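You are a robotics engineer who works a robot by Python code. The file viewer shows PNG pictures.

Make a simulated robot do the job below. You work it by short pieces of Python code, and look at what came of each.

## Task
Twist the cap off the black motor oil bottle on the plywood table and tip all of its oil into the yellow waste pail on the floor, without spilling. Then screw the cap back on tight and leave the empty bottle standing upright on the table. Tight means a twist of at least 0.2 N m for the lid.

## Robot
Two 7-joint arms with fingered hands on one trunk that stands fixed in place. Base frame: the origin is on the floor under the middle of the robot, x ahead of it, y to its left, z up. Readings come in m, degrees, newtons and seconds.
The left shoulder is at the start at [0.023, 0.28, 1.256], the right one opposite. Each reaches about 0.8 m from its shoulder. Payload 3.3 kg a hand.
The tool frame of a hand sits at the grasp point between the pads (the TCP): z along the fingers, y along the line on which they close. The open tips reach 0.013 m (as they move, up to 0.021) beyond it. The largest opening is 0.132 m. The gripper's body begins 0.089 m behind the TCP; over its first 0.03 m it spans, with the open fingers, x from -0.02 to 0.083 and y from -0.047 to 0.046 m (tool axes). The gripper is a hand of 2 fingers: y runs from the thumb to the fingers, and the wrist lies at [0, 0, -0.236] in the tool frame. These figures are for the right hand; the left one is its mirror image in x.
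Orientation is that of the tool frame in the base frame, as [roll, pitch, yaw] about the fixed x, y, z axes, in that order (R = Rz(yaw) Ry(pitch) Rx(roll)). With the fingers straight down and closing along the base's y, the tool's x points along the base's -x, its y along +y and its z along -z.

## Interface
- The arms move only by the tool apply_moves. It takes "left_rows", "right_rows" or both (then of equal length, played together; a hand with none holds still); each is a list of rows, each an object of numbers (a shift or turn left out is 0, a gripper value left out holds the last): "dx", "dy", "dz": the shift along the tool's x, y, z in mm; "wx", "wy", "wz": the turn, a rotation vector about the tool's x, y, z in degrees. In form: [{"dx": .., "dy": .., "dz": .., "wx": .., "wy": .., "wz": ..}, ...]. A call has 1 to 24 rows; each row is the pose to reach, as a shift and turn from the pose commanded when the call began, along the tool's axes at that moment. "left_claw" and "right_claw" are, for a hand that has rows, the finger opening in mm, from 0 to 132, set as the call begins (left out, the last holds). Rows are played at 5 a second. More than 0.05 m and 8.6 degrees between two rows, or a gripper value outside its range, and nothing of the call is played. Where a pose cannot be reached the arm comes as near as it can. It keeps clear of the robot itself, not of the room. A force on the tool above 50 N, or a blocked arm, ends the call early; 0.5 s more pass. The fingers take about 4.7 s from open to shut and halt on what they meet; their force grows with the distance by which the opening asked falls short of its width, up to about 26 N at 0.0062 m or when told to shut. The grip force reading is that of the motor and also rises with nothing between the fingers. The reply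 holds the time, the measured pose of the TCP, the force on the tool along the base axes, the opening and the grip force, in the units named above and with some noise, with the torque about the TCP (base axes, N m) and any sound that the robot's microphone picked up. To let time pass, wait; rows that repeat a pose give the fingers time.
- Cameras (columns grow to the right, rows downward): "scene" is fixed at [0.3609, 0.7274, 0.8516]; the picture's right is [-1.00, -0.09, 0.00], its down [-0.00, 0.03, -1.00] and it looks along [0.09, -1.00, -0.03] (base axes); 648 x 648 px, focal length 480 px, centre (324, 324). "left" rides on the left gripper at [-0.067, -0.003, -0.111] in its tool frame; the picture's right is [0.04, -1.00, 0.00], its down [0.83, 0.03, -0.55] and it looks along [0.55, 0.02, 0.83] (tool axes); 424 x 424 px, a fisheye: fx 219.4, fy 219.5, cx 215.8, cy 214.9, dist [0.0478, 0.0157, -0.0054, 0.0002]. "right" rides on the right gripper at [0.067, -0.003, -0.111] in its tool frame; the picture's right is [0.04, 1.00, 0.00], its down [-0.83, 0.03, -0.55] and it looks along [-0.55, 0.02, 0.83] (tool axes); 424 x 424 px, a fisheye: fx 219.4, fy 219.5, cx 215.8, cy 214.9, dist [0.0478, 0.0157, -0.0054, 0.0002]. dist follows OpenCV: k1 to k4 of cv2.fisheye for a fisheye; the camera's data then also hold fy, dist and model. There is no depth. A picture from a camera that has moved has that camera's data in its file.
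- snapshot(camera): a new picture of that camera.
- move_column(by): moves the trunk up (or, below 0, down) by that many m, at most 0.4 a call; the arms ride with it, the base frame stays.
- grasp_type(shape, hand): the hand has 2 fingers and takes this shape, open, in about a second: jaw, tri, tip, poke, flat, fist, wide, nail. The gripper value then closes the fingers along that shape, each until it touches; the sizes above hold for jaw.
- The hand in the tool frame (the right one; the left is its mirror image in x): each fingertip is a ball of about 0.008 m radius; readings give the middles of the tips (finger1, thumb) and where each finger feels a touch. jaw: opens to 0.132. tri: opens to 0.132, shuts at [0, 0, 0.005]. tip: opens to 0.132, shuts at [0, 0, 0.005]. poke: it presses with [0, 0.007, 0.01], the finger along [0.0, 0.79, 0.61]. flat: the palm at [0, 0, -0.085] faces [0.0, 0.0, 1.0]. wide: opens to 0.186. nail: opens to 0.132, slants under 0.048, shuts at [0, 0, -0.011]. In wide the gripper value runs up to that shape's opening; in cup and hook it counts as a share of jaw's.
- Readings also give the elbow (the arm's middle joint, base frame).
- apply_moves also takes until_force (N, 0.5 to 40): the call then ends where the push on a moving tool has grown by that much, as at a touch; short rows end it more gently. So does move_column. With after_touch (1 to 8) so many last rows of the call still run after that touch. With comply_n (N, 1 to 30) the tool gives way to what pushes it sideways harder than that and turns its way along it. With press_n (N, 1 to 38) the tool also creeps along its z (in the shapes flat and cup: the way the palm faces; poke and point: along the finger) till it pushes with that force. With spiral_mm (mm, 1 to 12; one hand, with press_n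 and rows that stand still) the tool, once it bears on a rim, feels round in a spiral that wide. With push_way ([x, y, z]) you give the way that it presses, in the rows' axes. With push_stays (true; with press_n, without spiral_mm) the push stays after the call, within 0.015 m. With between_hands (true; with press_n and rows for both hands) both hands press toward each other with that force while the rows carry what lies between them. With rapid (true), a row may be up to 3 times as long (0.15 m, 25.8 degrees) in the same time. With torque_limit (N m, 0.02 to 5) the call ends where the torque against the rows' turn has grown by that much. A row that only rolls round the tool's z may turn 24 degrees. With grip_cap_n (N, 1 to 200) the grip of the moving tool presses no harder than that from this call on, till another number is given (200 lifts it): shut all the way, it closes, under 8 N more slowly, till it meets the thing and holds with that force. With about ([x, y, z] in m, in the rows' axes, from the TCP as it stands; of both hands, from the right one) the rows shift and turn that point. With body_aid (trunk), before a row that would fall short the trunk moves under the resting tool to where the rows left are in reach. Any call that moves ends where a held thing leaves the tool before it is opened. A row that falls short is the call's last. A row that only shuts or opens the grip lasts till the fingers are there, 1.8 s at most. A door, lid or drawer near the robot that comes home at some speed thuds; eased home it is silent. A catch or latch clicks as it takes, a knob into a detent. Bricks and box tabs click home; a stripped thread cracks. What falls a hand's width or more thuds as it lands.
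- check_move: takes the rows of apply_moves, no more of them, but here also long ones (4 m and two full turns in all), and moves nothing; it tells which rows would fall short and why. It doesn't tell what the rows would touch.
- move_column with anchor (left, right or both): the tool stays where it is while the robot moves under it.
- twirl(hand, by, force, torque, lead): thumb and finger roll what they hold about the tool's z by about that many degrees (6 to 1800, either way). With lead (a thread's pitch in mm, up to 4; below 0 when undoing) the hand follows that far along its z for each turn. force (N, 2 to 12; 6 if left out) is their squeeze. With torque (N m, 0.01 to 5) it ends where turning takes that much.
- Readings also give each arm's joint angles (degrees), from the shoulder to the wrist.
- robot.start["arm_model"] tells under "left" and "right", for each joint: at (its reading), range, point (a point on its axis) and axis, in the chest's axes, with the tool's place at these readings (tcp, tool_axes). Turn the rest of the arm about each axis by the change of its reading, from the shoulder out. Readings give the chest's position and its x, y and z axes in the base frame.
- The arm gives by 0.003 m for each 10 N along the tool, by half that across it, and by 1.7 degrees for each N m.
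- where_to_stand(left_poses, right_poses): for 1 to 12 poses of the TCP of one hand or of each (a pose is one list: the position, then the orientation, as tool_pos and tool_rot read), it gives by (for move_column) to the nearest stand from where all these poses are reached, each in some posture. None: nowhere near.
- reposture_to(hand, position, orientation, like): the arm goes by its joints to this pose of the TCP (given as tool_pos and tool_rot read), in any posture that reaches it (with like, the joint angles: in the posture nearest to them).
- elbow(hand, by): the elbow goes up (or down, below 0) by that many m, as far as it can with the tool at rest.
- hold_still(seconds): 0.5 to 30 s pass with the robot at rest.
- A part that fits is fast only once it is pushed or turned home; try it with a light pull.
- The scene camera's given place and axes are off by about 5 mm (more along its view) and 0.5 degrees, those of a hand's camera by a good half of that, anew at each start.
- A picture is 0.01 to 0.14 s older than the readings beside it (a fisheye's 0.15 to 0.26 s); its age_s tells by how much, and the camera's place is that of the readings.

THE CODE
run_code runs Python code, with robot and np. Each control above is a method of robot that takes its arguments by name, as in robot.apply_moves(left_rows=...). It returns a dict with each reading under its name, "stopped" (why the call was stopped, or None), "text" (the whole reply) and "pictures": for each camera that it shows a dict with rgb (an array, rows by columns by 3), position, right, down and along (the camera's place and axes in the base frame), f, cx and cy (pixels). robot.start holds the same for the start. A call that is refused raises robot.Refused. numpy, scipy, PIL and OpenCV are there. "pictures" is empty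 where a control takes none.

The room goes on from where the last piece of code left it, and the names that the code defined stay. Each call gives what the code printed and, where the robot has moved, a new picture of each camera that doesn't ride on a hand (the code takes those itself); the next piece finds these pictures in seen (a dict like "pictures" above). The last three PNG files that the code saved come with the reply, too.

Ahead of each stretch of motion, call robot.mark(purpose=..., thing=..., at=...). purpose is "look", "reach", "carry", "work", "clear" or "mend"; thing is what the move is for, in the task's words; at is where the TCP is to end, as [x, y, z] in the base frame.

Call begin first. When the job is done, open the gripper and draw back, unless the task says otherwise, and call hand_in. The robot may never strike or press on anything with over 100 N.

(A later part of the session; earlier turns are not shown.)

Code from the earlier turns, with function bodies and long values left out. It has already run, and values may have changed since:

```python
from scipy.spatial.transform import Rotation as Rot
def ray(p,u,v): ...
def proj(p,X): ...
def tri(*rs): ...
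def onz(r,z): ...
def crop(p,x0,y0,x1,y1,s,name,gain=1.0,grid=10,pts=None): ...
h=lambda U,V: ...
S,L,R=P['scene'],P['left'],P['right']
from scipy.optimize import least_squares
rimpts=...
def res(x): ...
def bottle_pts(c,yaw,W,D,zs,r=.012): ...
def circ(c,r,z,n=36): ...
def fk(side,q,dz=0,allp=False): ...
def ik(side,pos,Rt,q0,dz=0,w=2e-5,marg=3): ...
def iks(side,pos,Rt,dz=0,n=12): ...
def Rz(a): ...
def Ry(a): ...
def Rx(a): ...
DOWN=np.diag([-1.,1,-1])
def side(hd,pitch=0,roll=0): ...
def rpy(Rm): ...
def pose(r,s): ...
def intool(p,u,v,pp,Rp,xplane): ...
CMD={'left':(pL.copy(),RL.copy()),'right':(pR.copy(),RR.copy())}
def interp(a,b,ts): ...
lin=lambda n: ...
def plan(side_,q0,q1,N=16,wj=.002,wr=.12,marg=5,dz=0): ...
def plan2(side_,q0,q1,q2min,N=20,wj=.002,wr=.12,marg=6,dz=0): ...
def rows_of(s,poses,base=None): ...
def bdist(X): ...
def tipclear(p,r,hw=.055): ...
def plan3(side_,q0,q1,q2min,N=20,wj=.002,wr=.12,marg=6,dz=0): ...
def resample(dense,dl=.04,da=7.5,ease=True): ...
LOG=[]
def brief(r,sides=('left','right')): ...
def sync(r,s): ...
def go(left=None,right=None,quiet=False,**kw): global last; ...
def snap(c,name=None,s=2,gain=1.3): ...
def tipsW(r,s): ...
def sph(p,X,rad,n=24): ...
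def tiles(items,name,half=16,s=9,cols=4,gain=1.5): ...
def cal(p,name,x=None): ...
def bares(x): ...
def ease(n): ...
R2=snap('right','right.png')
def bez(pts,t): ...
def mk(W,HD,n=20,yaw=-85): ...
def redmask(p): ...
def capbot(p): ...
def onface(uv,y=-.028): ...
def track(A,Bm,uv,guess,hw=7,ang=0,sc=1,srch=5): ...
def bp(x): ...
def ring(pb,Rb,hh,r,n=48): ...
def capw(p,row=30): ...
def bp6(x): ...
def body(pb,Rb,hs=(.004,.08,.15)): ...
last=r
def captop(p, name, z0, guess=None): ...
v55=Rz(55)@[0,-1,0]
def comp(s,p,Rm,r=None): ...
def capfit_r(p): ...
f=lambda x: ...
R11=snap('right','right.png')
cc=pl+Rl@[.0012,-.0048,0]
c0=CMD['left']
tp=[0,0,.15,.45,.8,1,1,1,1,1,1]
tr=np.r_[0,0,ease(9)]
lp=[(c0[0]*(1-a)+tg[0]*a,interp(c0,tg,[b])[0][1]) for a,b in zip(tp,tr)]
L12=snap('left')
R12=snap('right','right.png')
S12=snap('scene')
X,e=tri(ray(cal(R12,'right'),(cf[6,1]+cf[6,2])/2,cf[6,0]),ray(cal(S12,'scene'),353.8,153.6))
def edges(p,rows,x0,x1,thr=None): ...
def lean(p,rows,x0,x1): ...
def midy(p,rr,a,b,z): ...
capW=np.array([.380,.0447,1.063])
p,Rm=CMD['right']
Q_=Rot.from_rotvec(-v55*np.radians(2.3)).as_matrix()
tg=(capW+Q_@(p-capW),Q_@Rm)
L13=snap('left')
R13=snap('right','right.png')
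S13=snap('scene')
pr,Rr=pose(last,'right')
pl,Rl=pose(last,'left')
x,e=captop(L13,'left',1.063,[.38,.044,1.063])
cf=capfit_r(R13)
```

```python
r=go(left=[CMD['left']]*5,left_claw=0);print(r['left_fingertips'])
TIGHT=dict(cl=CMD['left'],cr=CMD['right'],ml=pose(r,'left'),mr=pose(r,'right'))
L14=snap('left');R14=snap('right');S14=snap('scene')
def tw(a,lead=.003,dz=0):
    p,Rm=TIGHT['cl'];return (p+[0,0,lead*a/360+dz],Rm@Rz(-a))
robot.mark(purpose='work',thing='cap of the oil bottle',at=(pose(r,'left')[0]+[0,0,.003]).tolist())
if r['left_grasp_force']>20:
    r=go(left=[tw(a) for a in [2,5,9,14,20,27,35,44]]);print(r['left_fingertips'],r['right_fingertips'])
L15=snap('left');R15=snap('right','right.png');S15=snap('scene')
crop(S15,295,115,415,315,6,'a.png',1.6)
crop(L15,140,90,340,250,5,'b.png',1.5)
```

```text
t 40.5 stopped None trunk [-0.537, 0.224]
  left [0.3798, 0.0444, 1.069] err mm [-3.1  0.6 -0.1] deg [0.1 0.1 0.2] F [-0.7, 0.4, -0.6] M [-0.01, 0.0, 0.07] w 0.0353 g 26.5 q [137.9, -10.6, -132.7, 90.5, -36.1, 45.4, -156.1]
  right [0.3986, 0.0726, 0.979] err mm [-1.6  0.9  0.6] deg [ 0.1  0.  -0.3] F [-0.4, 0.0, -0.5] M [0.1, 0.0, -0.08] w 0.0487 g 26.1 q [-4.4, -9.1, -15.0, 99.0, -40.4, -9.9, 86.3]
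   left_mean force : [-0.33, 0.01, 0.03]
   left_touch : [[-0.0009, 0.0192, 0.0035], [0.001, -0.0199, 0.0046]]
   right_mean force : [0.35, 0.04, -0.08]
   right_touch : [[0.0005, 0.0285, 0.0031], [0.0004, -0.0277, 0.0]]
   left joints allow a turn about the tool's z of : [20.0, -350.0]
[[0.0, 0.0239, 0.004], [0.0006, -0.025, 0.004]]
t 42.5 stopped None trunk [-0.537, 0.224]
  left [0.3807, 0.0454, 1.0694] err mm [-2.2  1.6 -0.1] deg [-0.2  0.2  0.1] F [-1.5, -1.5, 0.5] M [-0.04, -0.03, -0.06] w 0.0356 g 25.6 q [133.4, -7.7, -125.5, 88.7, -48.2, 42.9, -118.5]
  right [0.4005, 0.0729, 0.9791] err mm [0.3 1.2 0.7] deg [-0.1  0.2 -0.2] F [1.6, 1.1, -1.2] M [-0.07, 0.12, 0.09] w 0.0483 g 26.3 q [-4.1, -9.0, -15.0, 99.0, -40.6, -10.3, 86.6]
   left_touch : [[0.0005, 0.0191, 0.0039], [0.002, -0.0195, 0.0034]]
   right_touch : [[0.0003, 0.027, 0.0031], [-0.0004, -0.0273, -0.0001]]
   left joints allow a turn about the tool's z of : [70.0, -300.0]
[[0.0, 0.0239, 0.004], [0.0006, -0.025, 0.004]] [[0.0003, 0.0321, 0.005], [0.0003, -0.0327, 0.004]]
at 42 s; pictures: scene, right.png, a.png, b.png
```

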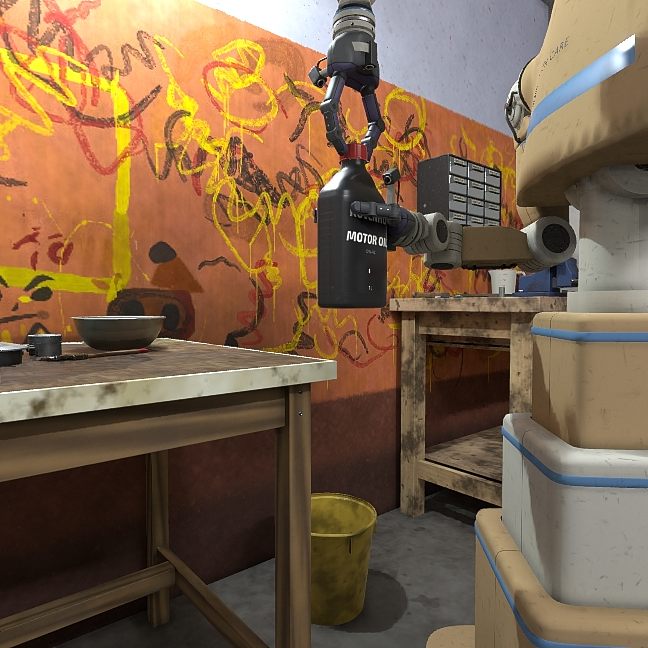

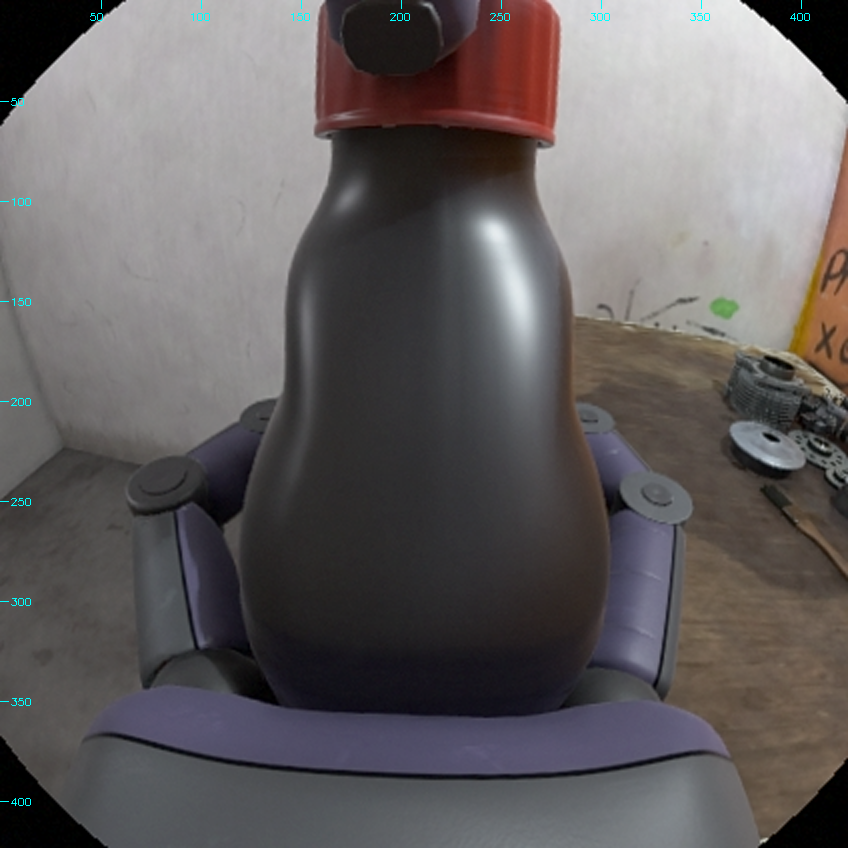

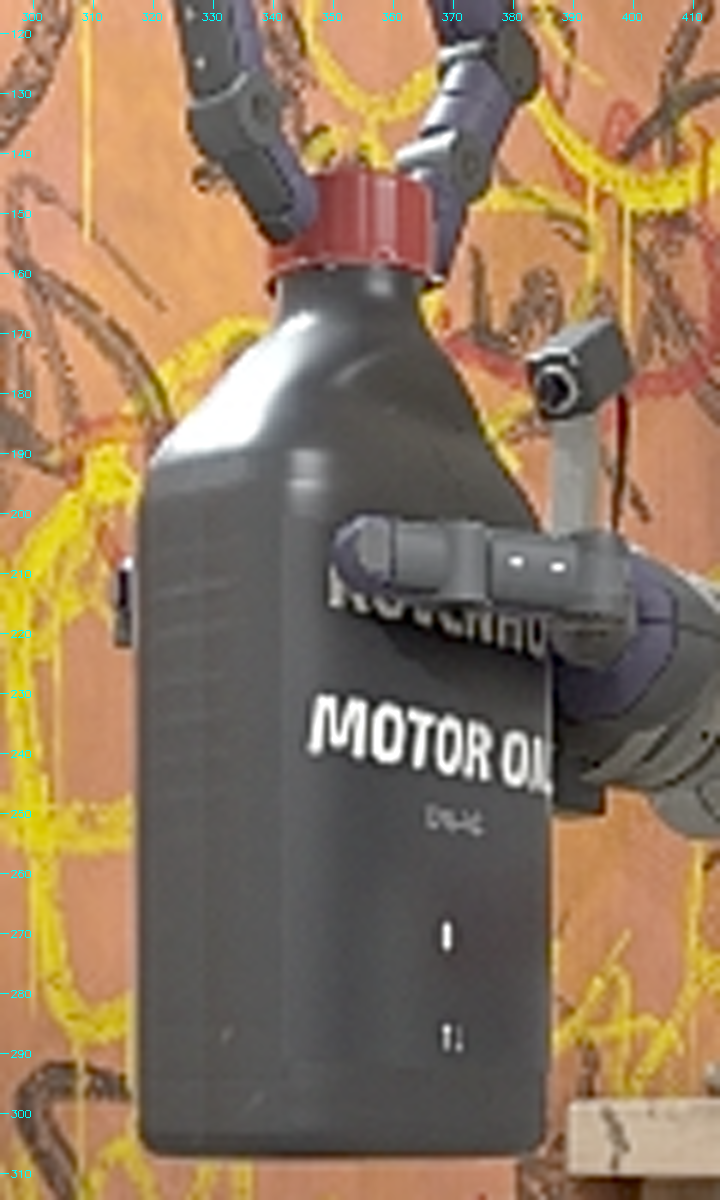

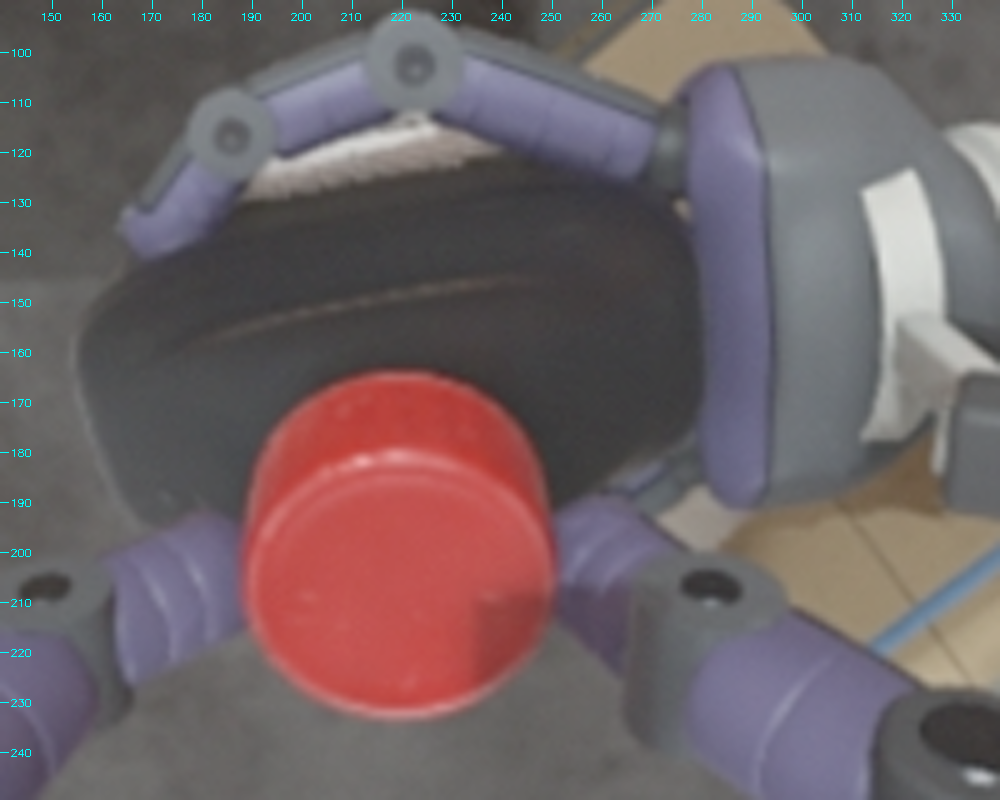

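```python
def capbot(p,c0=236,c1=250,r0=5):
    a=p['rgb'].astype(float);d=(a[...,0]-a[...,1])[r0:100,c0:c1].mean(1);i=np.where(d>35)[0]
    if not len(i): return None
    i=i.max();return r0+i+(d[i]-35)/(d[i]-d[i+1])
print(capbot(R14),capbot(R15))
st=np.r_[6,11,[16]*16,9,4];angs=44+np.cumsum(st)
print(robot.check_move(left_rows=rows_of('left',[tw(a) for a in angs]))['text'])
r=go(left=[tw(a) for a in angs]);ANG=angs[-1]
L16=snap('left');R16=snap('right','right.png');S16=snap('scene');print(ANG,capbot(R16))
crop(S16,305,105,405,215,9,'a.png',1.6)
crop(L16,140,90,340,250,5,'b.png',1.5)
```

```text
65.90780141843972 63.04761904761905
every row is in reach
left fingertips at the last pose, as now bent (base frame): [[0.403, 0.036, 1.069], [0.358, 0.055, 1.068]]
t 46.7 stopped None trunk [-0.537, 0.224]
  left [0.3821, 0.0446, 1.0728] err mm [-0.8  0.8  0.9] deg [-0.   0.4  0.2] F [1.1, -0.9, 1.1] M [-0.01, -0.02, 0.02] w 0.035 g 26.0 q [123.0, -4.9, -109.0, 82.4, -72.7, 34.6, 155.3]
  right [0.4005, 0.0727, 0.9793] err mm [0.3 1.  0.9] deg [-0.1  0.  -0.1] F [0.7, -0.4, 0.6] M [0.1, -0.09, 0.0] w 0.0486 g 25.4 q [-4.2, -9.0, -15.0, 98.9, -40.5, -10.0, 86.4]
   left_touch : [[-0.0003, 0.0195, 0.0037], [0.0004, -0.0202, 0.0041]]
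   right_touch : [[0.0, 0.028, 0.0028], [-0.0004, -0.0273, -0.0004]]
   left joints allow a turn about the tool's z of : [350.0, -20.0]
330 54.477777777777774
at 47 s; pictures: scene, right.png, a.png, b.png
```

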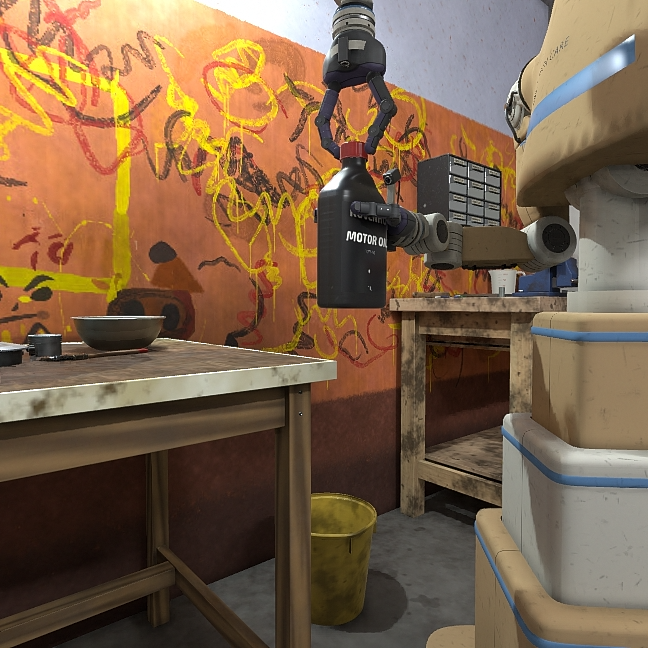

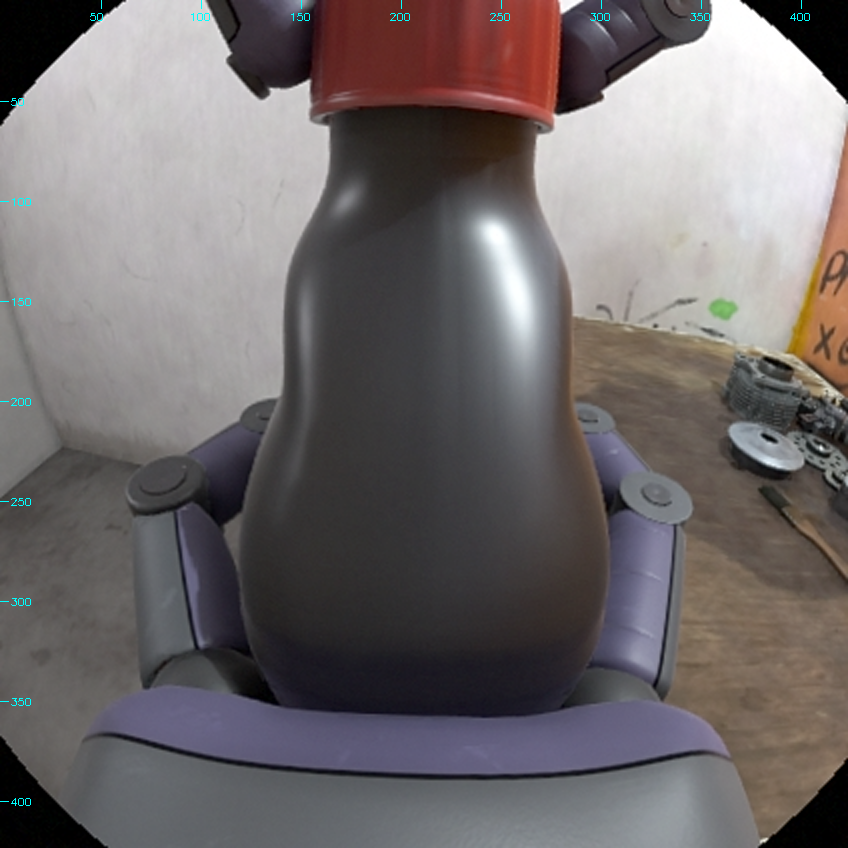

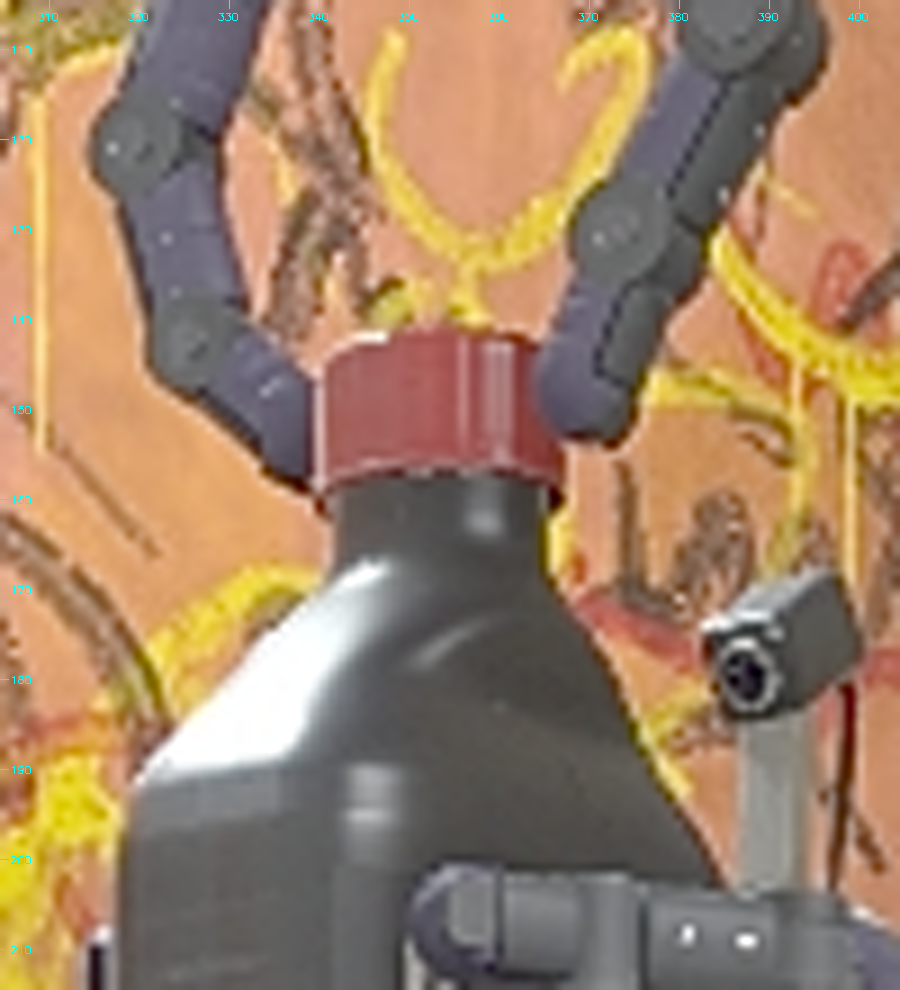

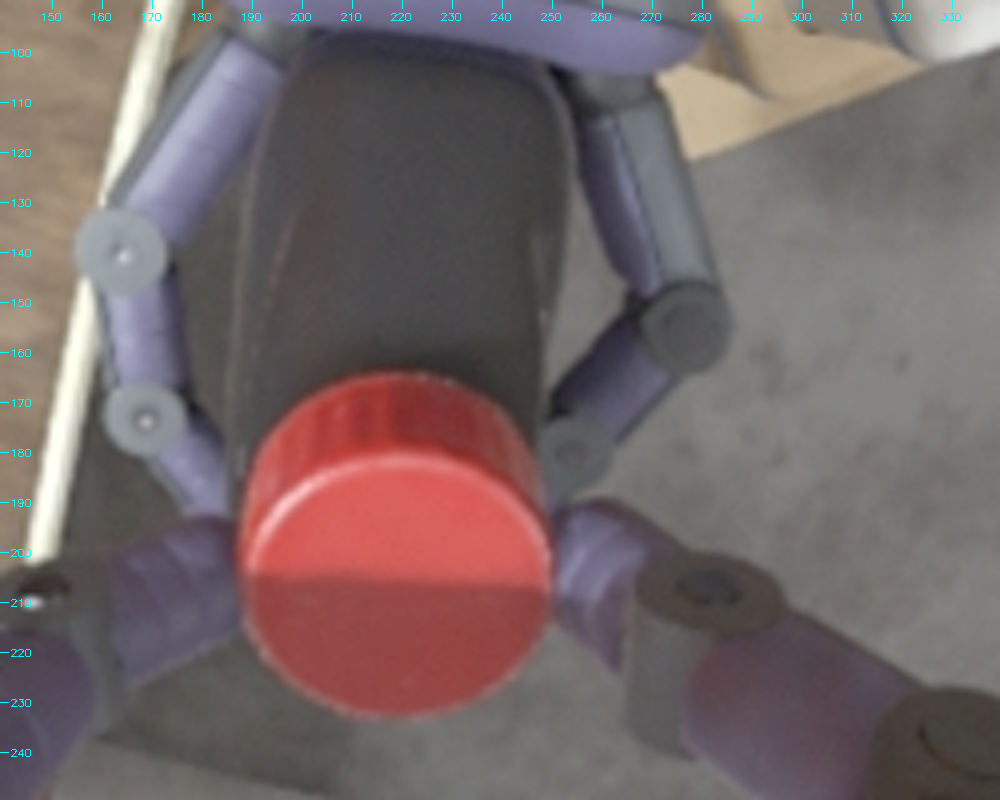

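```python
OPEN=dict(cl=CMD['left'],cr=CMD['right'],ml=pose(last,'left'),mr=pose(last,'right'),r=last)
robot.mark(purpose='carry',thing='cap of the oil bottle',at=(OPEN['ml'][0]+[0,0,.035]).tolist())
r=go(left=[tw(ANG,dz=z) for z in [.001,.002,.0035,.0055,.008,.012,.017,.022,.027,.032]],until_force=4)
L17=snap('left');R17=snap('right','right.png');S17=snap('scene');print(capbot(R17))
crop(S17,305,95,405,215,9,'a.png',1.6)
crop(L17,140,90,340,250,5,'b.png',1.5)
```

```text
t 49.1 stopped None trunk [-0.537, 0.224]
  left [0.381, 0.0455, 1.1043] err mm [-1.9  1.7  0.4] deg [ 0.1  0.2 -0.2] F [-0.5, 0.4, 0.5] M [-0.01, -0.01, -0.02] w 0.035 g 25.4 q [129.0, -5.7, -111.7, 81.2, -70.7, 41.3, 154.5]
  right [0.4003, 0.0727, 0.9794] err mm [0.1 1.  1. ] deg [-0.  -0.1 -0.1] F [-0.1, 0.8, 0.8] M [0.09, -0.06, 0.0] w 0.0486 g 26.1 q [-4.2, -8.9, -15.0, 98.7, -40.5, -9.9, 86.3]
   left_touch : [[-0.0003, 0.0184, 0.0038], [0.0014, -0.0193, 0.0049]]
   right_touch : [[-0.0006, 0.0277, 0.0028], [0.0004, -0.0279, 0.0001]]
   left joints allow a turn about the tool's z of : [350.0, -20.0]
None
at 49 s; pictures: scene, right.png, a.png, b.png
```

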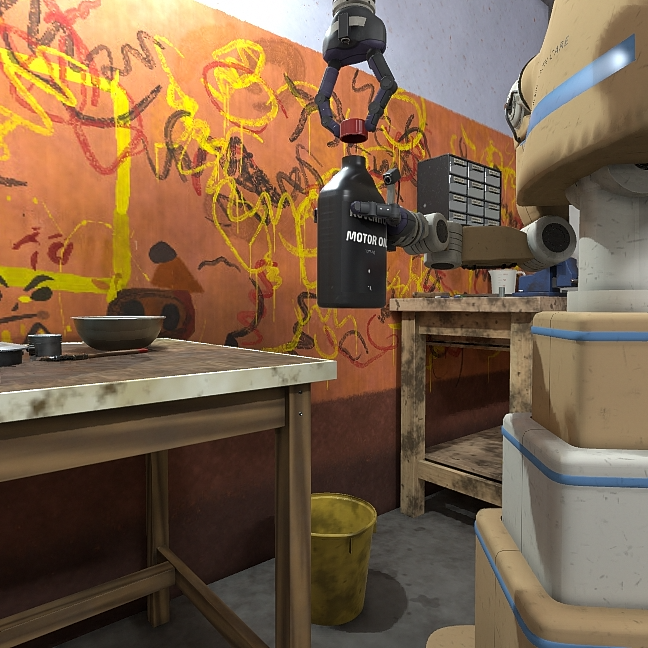

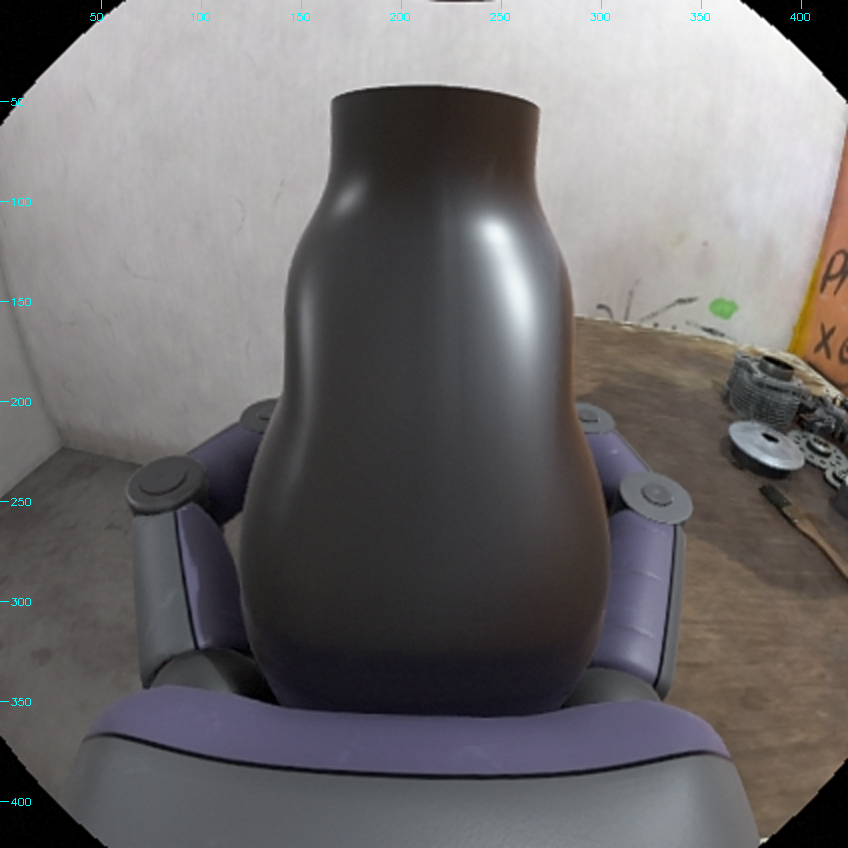

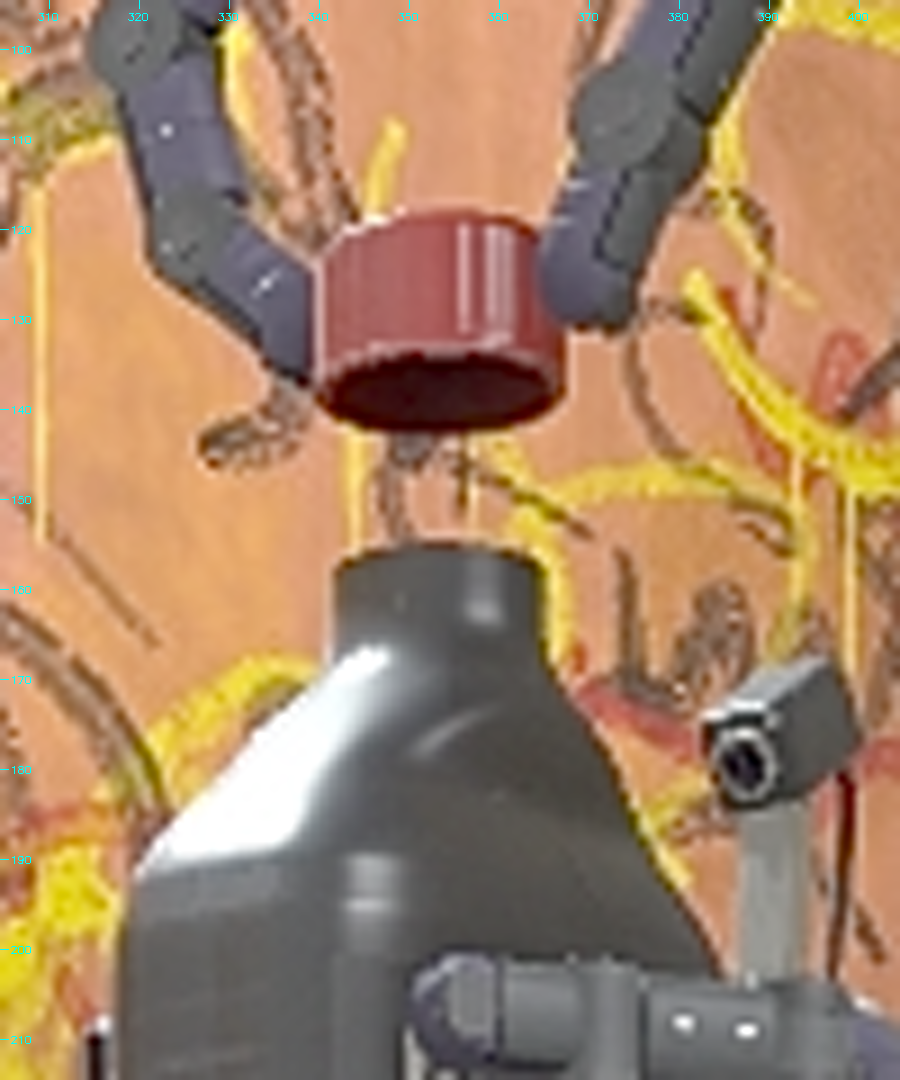

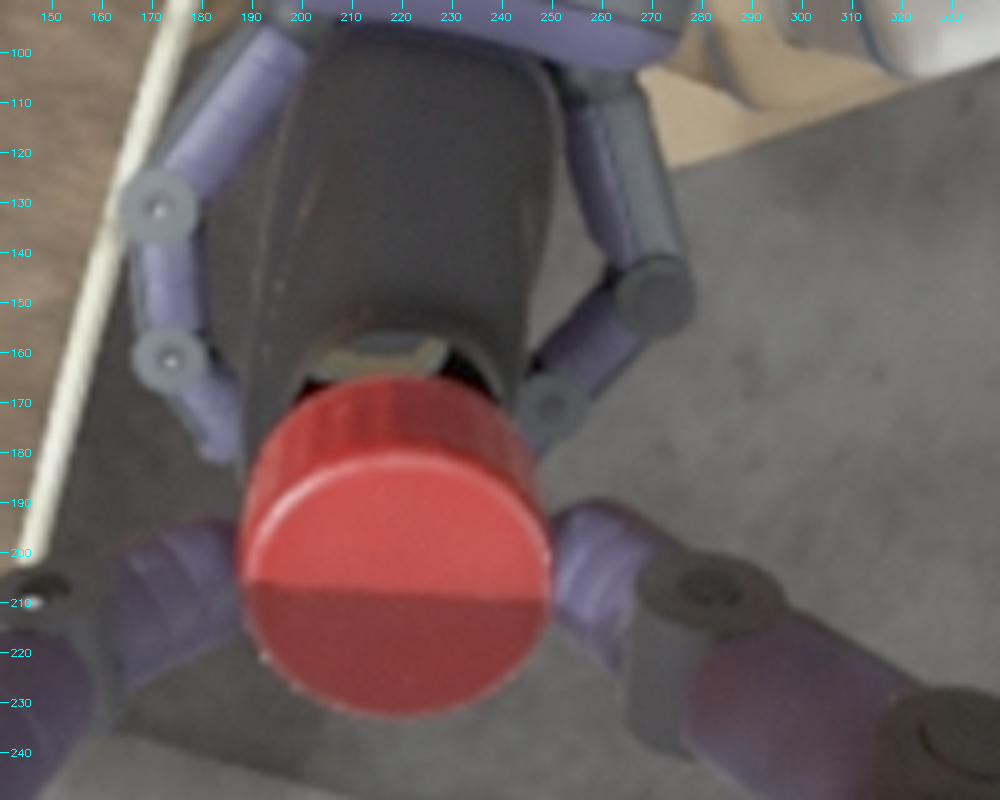

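```python
UP=dict(cl=CMD['left'],cr=CMD['right'],ml=pose(last,'left'),mr=pose(last,'right'),r=last)
def res(x):
    o=[]
    for (p,pts),n in zip(rimpts,['right','left','scene']):
        for u_ in pts:
            X=onz(ray(cal(p,n),*u_),x[2]);o.append((np.hypot(*(X[:2]-x[:2]))-x[3])*(.5 if n=='scene' else 1))
    return o
s=least_squares(res,[.47,-.62,.25,.13]);print(s.x,np.abs(s.fun).max());PAIL=s.x
MOUTH=np.array([.080,.0015,-.031]);PH=-37;PT=-1.2
sh=np.array([.02,-.28]);p0=CMD['right'][0]
pe=np.r_[PAIL[:2],0]-side(PH,PT)@MOUTH+Rz(PH)@[0,-.03,0];pe[2]=p0[2]
def arc(a,b,t):
    ra,rb=a[:2]-sh,b[:2]-sh;an=np.arctan2(ra[1],ra[0])*(1-t)+np.arctan2(rb[1],rb[0])*t;rr=np.linalg.norm(ra)*(1-t)+np.linalg.norm(rb)*t
    return np.r_[sh+rr*np.array([np.cos(an),np.sin(an)]),a[2]*(1-t)+b[2]*t]
def trap(n,k=5):
    st=np.minimum(1,np.minimum(np.arange(1,n+1),np.arange(n,0,-1))/(k+1));return np.cumsum(st)/st.sum()
ts=trap(24)
rp=[(arc(p0,pe,t),interp(CMD['right'],(pe,side(PH,PT)),[t])[0][1]) for t in ts]
lp=interp(CMD['left'],(np.array([.31,.16,1.17]),CMD['left'][1]),ts)
ck=robot.check_move(left_rows=rows_of('left',lp),right_rows=rows_of('right',rp))['text'];print(ck,pe)
if ck.startswith('every'):
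    robot.mark(purpose='carry',thing='open oil bottle to the yellow waste pail',at=(pe-[0,0,.52]).tolist())
    r=go(left=lp,right=rp)
    L18=snap('left','left.png');R18=snap('right','right.png')
```

```text
[ 0.471 -0.612  0.261  0.135] 0.006013402206498736
every row is in reach
left fingertips at the last pose, as now bent (base frame): [[0.33, 0.153, 1.166], [0.285, 0.171, 1.166]]
right fingertips at the last pose, as now bent (base frame): [[0.463, -0.683, 0.98], [0.5, -0.631, 0.98]] [ 0.479 -0.654  0.978]
t 55.0 stopped None trunk [-0.537, 0.224]
  left [0.3084, 0.1618, 1.1699] err mm [-1.6  1.8 -0.1] deg [ 0.2  0.3 -0.2] F [-0.4, -0.1, -0.2] M [0.01, 0.01, -0.01] w 0.0349 g 26.2 q [145.8, 19.9, -109.4, 113.4, -69.5, 47.4, 161.2]
  right [0.4784, -0.6552, 0.9793] err mm [-1.1 -1.1  0.9] deg [-0.1 -0.3  0. ] F [-0.2, 0.5, 0.1] M [-0.04, -0.07, -0.01] w 0.0485 g 26.2 q [7.4, 8.2, 39.6, 85.8, -3.1, -4.4, 92.4]
   left_touch : [[-0.0018, 0.0201, 0.0032], [0.0002, -0.0202, 0.0033]]
   right_touch : [[-0.0006, 0.0281, 0.0033], [-0.0004, -0.0269, 0.0003]]
   left joints allow a turn about the tool's z of : [340.0, -10.0]
   right joints allow a turn about the tool's z of : [150.0, -330.0]
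at 55 s; pictures: scene, left.png, right.png
```

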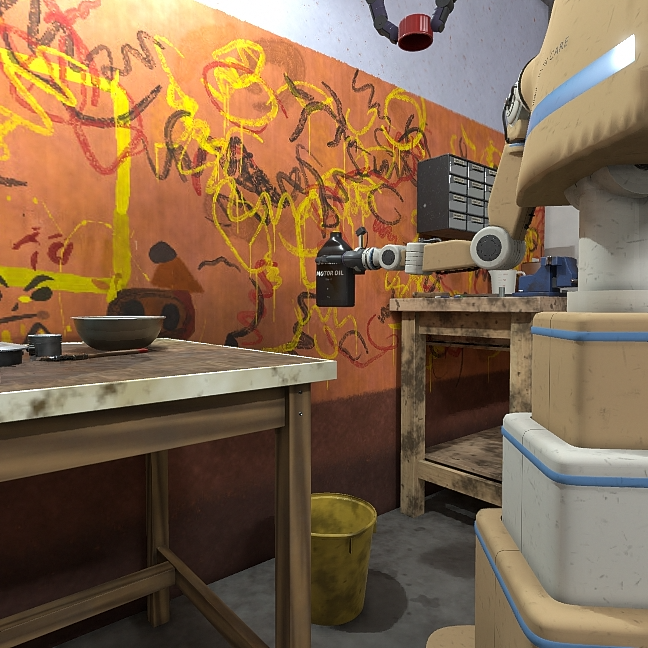

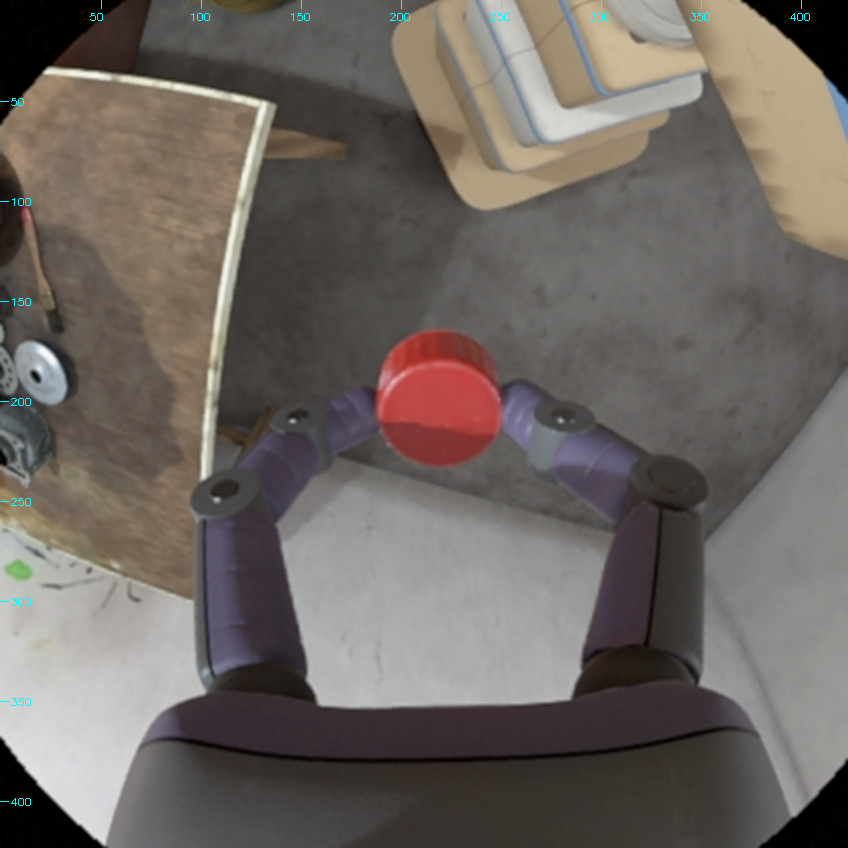

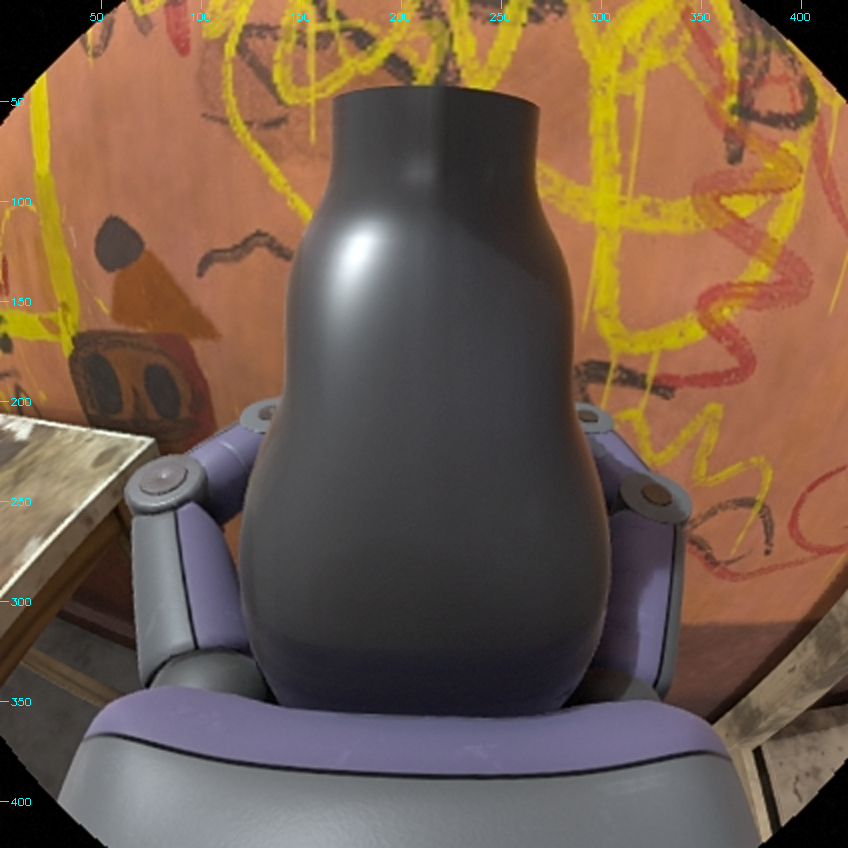

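```python
def column(by):
    global last
    off={s:CMD[s][0]-pose(last,s)[0] for s in CMD}
    r=robot.move_column(by=by);last=r;LOG.append(r)
    for s in CMD: CMD[s]=(CMD[s][0]+[0,0,by],CMD[s][1])
    brief(r);return r
r=column(-.38)
if not r['stopped']: r=column(-.13)
L19=snap('left','left.png');R19=snap('right','right.png');S19=snap('scene')
crop(S19,270,380,450,640,4,'a.png',1.7,grid=20,pts=proj(cal(S19,'scene'),circ(PAIL,PAIL[3],PAIL[2])))
```

```text
t 60.2 stopped None trunk [-0.157, 0.604]
  left [0.3076, 0.161, 0.7909] err mm [-2.4  1.   0.9] deg [ 0.2  0.2 -0.2] F [-0.8, -0.4, -0.2] M [0.01, 0.01, -0.03] w 0.0349 g 25.9 q [149.5, 23.9, -87.2, 122.2, -83.8, 46.7, 170.0]
  right [0.4776, -0.6538, 0.6024] err mm [-1.9  0.3  4. ] deg [-0.2  0.1  0.1] F [-0.1, 0.1, -0.8] M [-0.03, -0.09, 0.03] w 0.0485 g 25.8 q [14.7, 4.3, 46.9, 95.5, -10.1, -7.6, 93.5]
   left_touch : [[-0.0011, 0.0184, 0.0042], [0.0009, -0.0203, 0.005]]
   right_touch : [[-0.0003, 0.0271, 0.0037], [-0.0004, -0.0269, -0.0003]]
t 61.3 stopped None trunk [-0.125, 0.636]
  left [0.3066, 0.1611, 0.7594] err mm [-3.4  1.1 99.4] deg [ 0.1  0.2 -0.2] F [-1.2, 0.9, -0.7] M [-0.04, -0.03, 0.0] w 0.0349 g 25.9 q [151.4, 24.2, -85.5, 123.9, -83.8, 47.3, 172.0]
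  right [0.4783, -0.6552, 0.5685] err mm [ -1.2  -1.1 100.1] deg [-0.2  0.  -0. ] F [0.1, -0.2, -0.1] M [-0.09, -0.07, 0.02] w 0.0485 g 26.1 q [15.5, 4.4, 47.2, 96.4, -10.2, -7.4, 94.6]
   left_touch : [[-0.0016, 0.02, 0.0038], [0.0016, -0.0194, 0.0033]]
   left hand out of reach, approached as far as the arm can : row 1
   right_touch : [[0.0003, 0.0274, 0.0029], [-0.0005, -0.0265, -0.0006]]
at 61 s; pictures: scene, left.png, right.png, a.png
```

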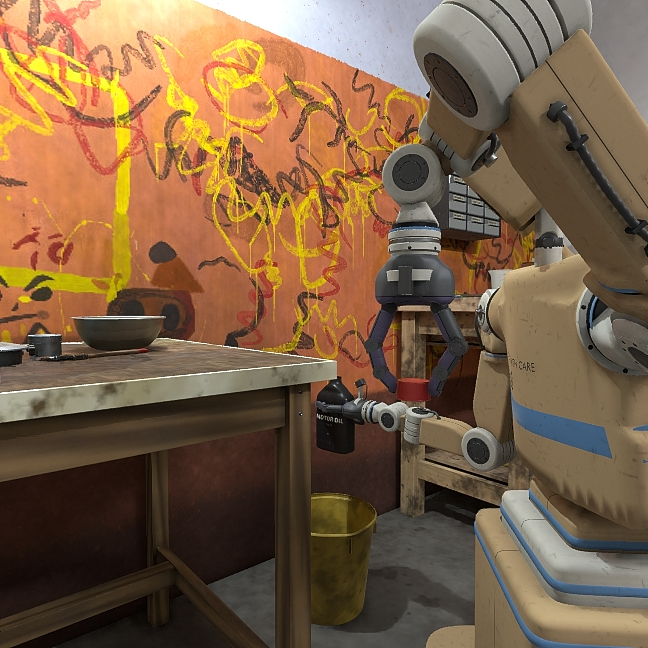

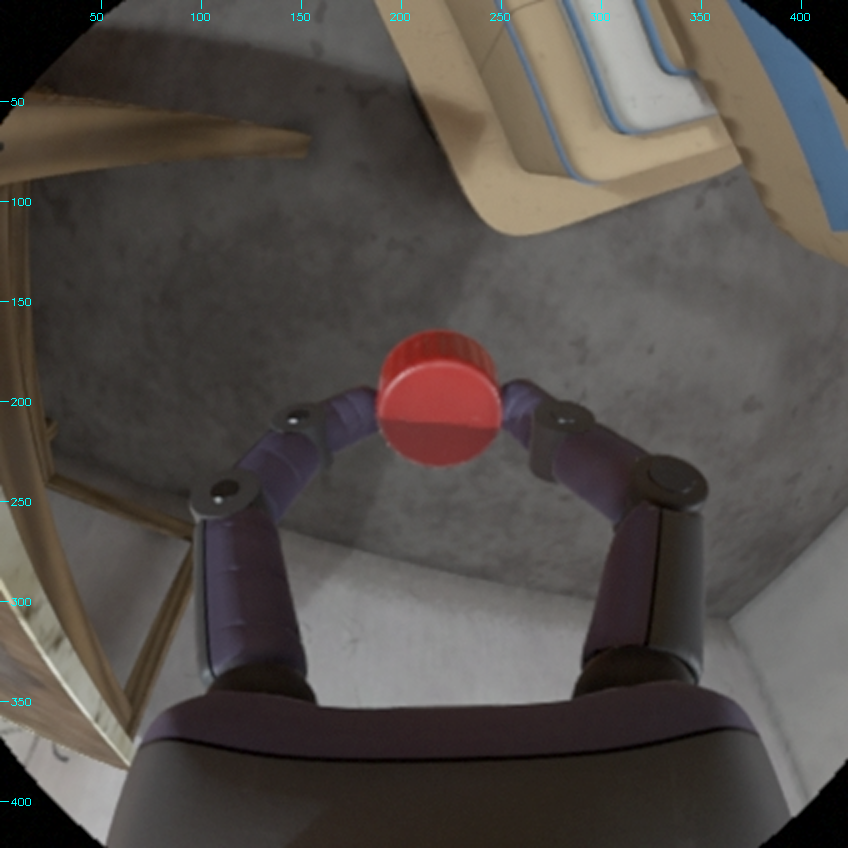

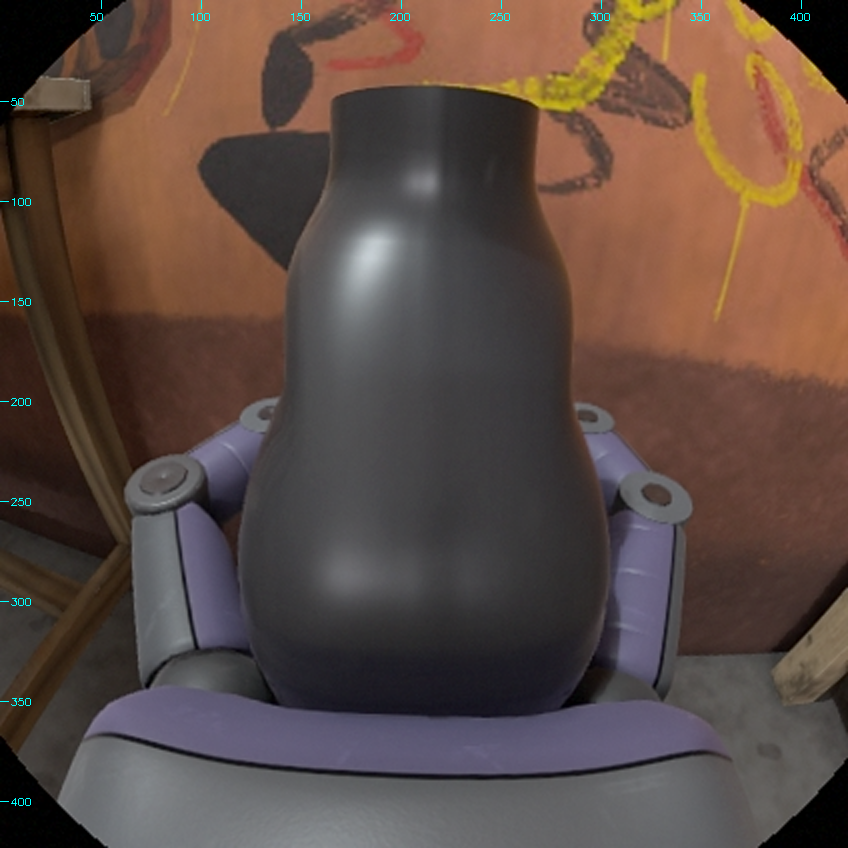

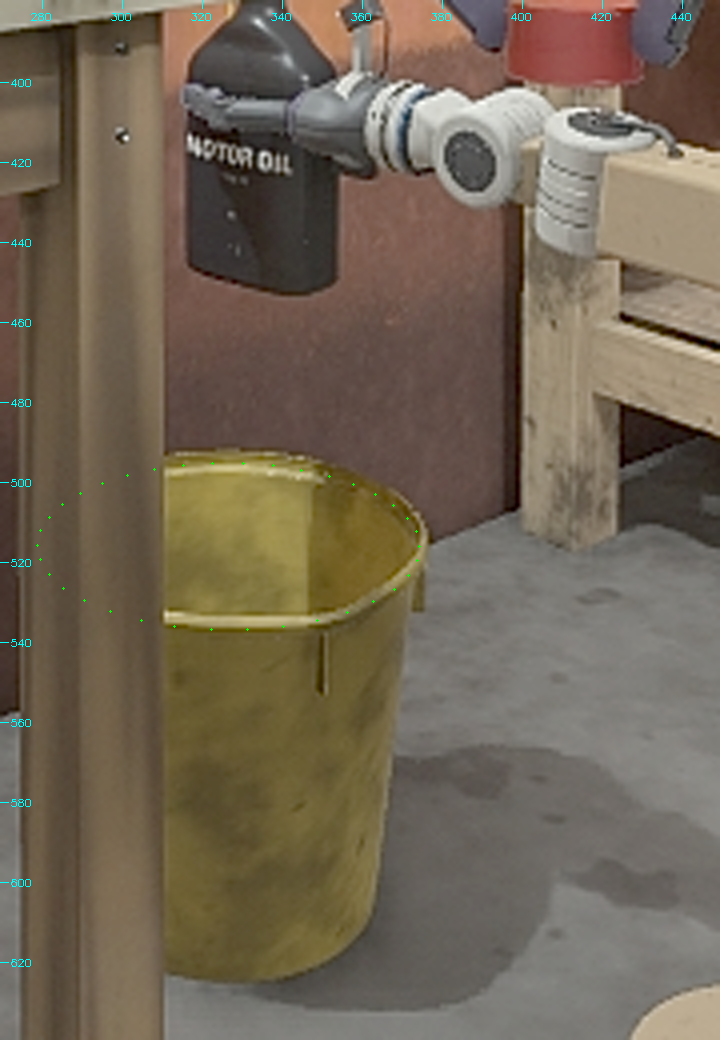

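```python
for s in CMD: CMD[s]=(CMD[s][0]+[0,0,.0992],CMD[s][1])
print(last['chest position'],last['chest axes'],last['right_elbow'])
vP=Rz(PH)@[0,-1,0];uP=Rz(PH)@[1,0,0]
m0=CMD['right'][0]+CMD['right'][1]@MOUTH;print(m0)
from scipy.interpolate import PchipInterpolator as Pc
def pourpose(a,zs=None):
    zs=zs or ZS
    z=Pc([0,30,60,80,100,135,180],zs)(a);o=Pc([0,80,100,140,180],[.03,.03,.028,.012,0])(a)
    Rm=side(PH,PT,-a);m=np.r_[PAIL[:2],z]+vP*o
    return m-Rm@MOUTH,Rm
for ZS in [[m0[2],.55,.445,.385,.355,.325,.315],[m0[2],.56,.46,.41,.385,.345,.33]]:
    print(robot.check_move(right_rows=rows_of('right',[pourpose(a) for a in np.arange(10,181,10)]))['text'])
```

```text
[0.06, -0.0012, 0.8428] [[0.9626, 0.0003, -0.2708], [0.0, 1.0, 0.0011], [0.2708, -0.0011, 0.9626]] [0.0918, -0.3247, 0.5495]
[ 0.452 -0.636  0.647]
right hand would fall short: row 7, 8, 9, 10, 11, 12, 13 (row 7: the arm is stretched; short by 0.003 m and 1.0 degrees; another posture of the arm reaches the last pose; with body_aid the robot looks for a place from which the rows are in reach)
right fingertips at the last pose, as now bent (base frame): [[0.515, -0.608, 0.396], [0.475, -0.659, 0.396]]
every row is in reach
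right fingertips at the last pose, as now bent (base frame): [[0.515, -0.608, 0.411], [0.475, -0.659, 0.411]]
at 61 s; pictures: scene
```

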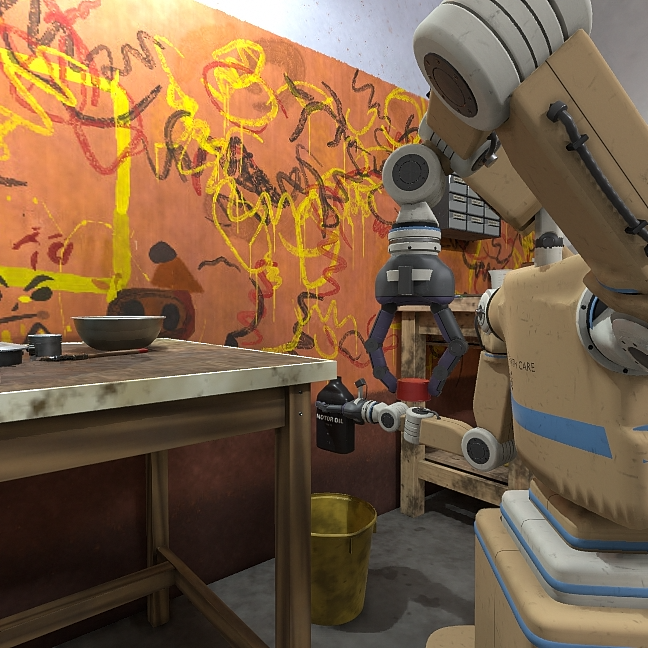

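```python
def pourpose(a,zs=None):
    zs=zs or ZS
    z=Pc([0,30,60,80,100,135,180],zs)(a);o=Pc([0,80,100,140,180],[.03,.03,.028,.012,0])(a)
    Rm=side(PH,PT+13*np.sin(np.radians(a))**2,-a);m=np.r_[PAIL[:2],z]+vP*o
    return m-Rm@MOUTH,Rm
ZS=[m0[2],.545,.44,.383,.355,.325,.315]
ck=robot.check_move(right_rows=rows_of('right',[pourpose(a) for a in np.arange(10,181,10)]))['text'];print(ck)
pts=np.array([[x,y,z] for x in(-.133,.02) for y in(-.029,.029) for z in(-.088,.026)]+[[x,y,-.05] for x in (-.012,.012) for y in(-.065,.065)]+[[.088,y,z] for y in(-.02,.02) for z in (-.1,-.135)]+[[-.045,0,-.11]])
print([(a,round((pourpose(a)[0]+pts@pourpose(a)[1].T)[:,2].min(),3)) for a in range(0,181,15)])
if ck.startswith('every'):
    robot.mark(purpose='work',thing='oil into the yellow waste pail',at=pourpose(175)[0].tolist())
    st=np.r_[1.5,3,4.5,[5.5]*9,5,4.5,4,3.5,3,2.5,2,2,2];angs=np.cumsum(st);print(angs[-1])
    r=go(right=[pourpose(a) for a in angs]);A=angs[-1]
    R20=snap('right','right.png');S20=snap('scene')
    crop(S20,290,410,430,570,6,'a.png',1.7,grid=20)
```

```text
every row is in reach
right fingertips at the last pose, as now bent (base frame): [[0.515, -0.608, 0.396], [0.475, -0.659, 0.396]]
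[(0, np.float64(0.433)), (15, np.float64(0.382)), (30, np.float64(0.343)), (45, np.float64(0.315)), (60, np.float64(0.3)), (75, np.float64(0.3)), (90, np.float64(0.306)), (105, np.float64(0.307)), (120, np.float64(0.314)), (135, np.float64(0.311)), (150, np.float64(0.305)), (165, np.float64(0.302)), (180, np.float64(0.305))]
87.0
t 65.9 stopped None trunk [-0.125, 0.636]
  left [0.3083, 0.1606, 0.7592] err mm [-1.7  0.6  0. ] deg [ 0.2  0.3 -0.2] F [0.0, 0.9, 0.6] M [-0.01, 0.0, -0.02] w 0.0349 g 26.3 q [151.3, 24.3, -85.5, 123.9, -83.8, 47.2, 172.0]
  right [0.4261, -0.7167, 0.3602] err mm [-1.9  0.   0.8] deg [ 0.3 -0.2  0. ] F [0.4, 0.2, 0.4] M [0.04, -0.13, 0.0] w 0.0485 g 26.0 q [16.0, 26.6, 21.9, 39.2, 6.9, 23.9, 32.6]
   left_touch : [[-0.0011, 0.0196, 0.004], [0.0011, -0.0192, 0.0048]]
   right_touch : [[0.0001, 0.0267, 0.0028], [0.0, -0.0273, -0.0001]]
   right joints allow a turn about the tool's z of : [210.0, -250.0]
at 66 s; pictures: scene, right.png, a.png
```

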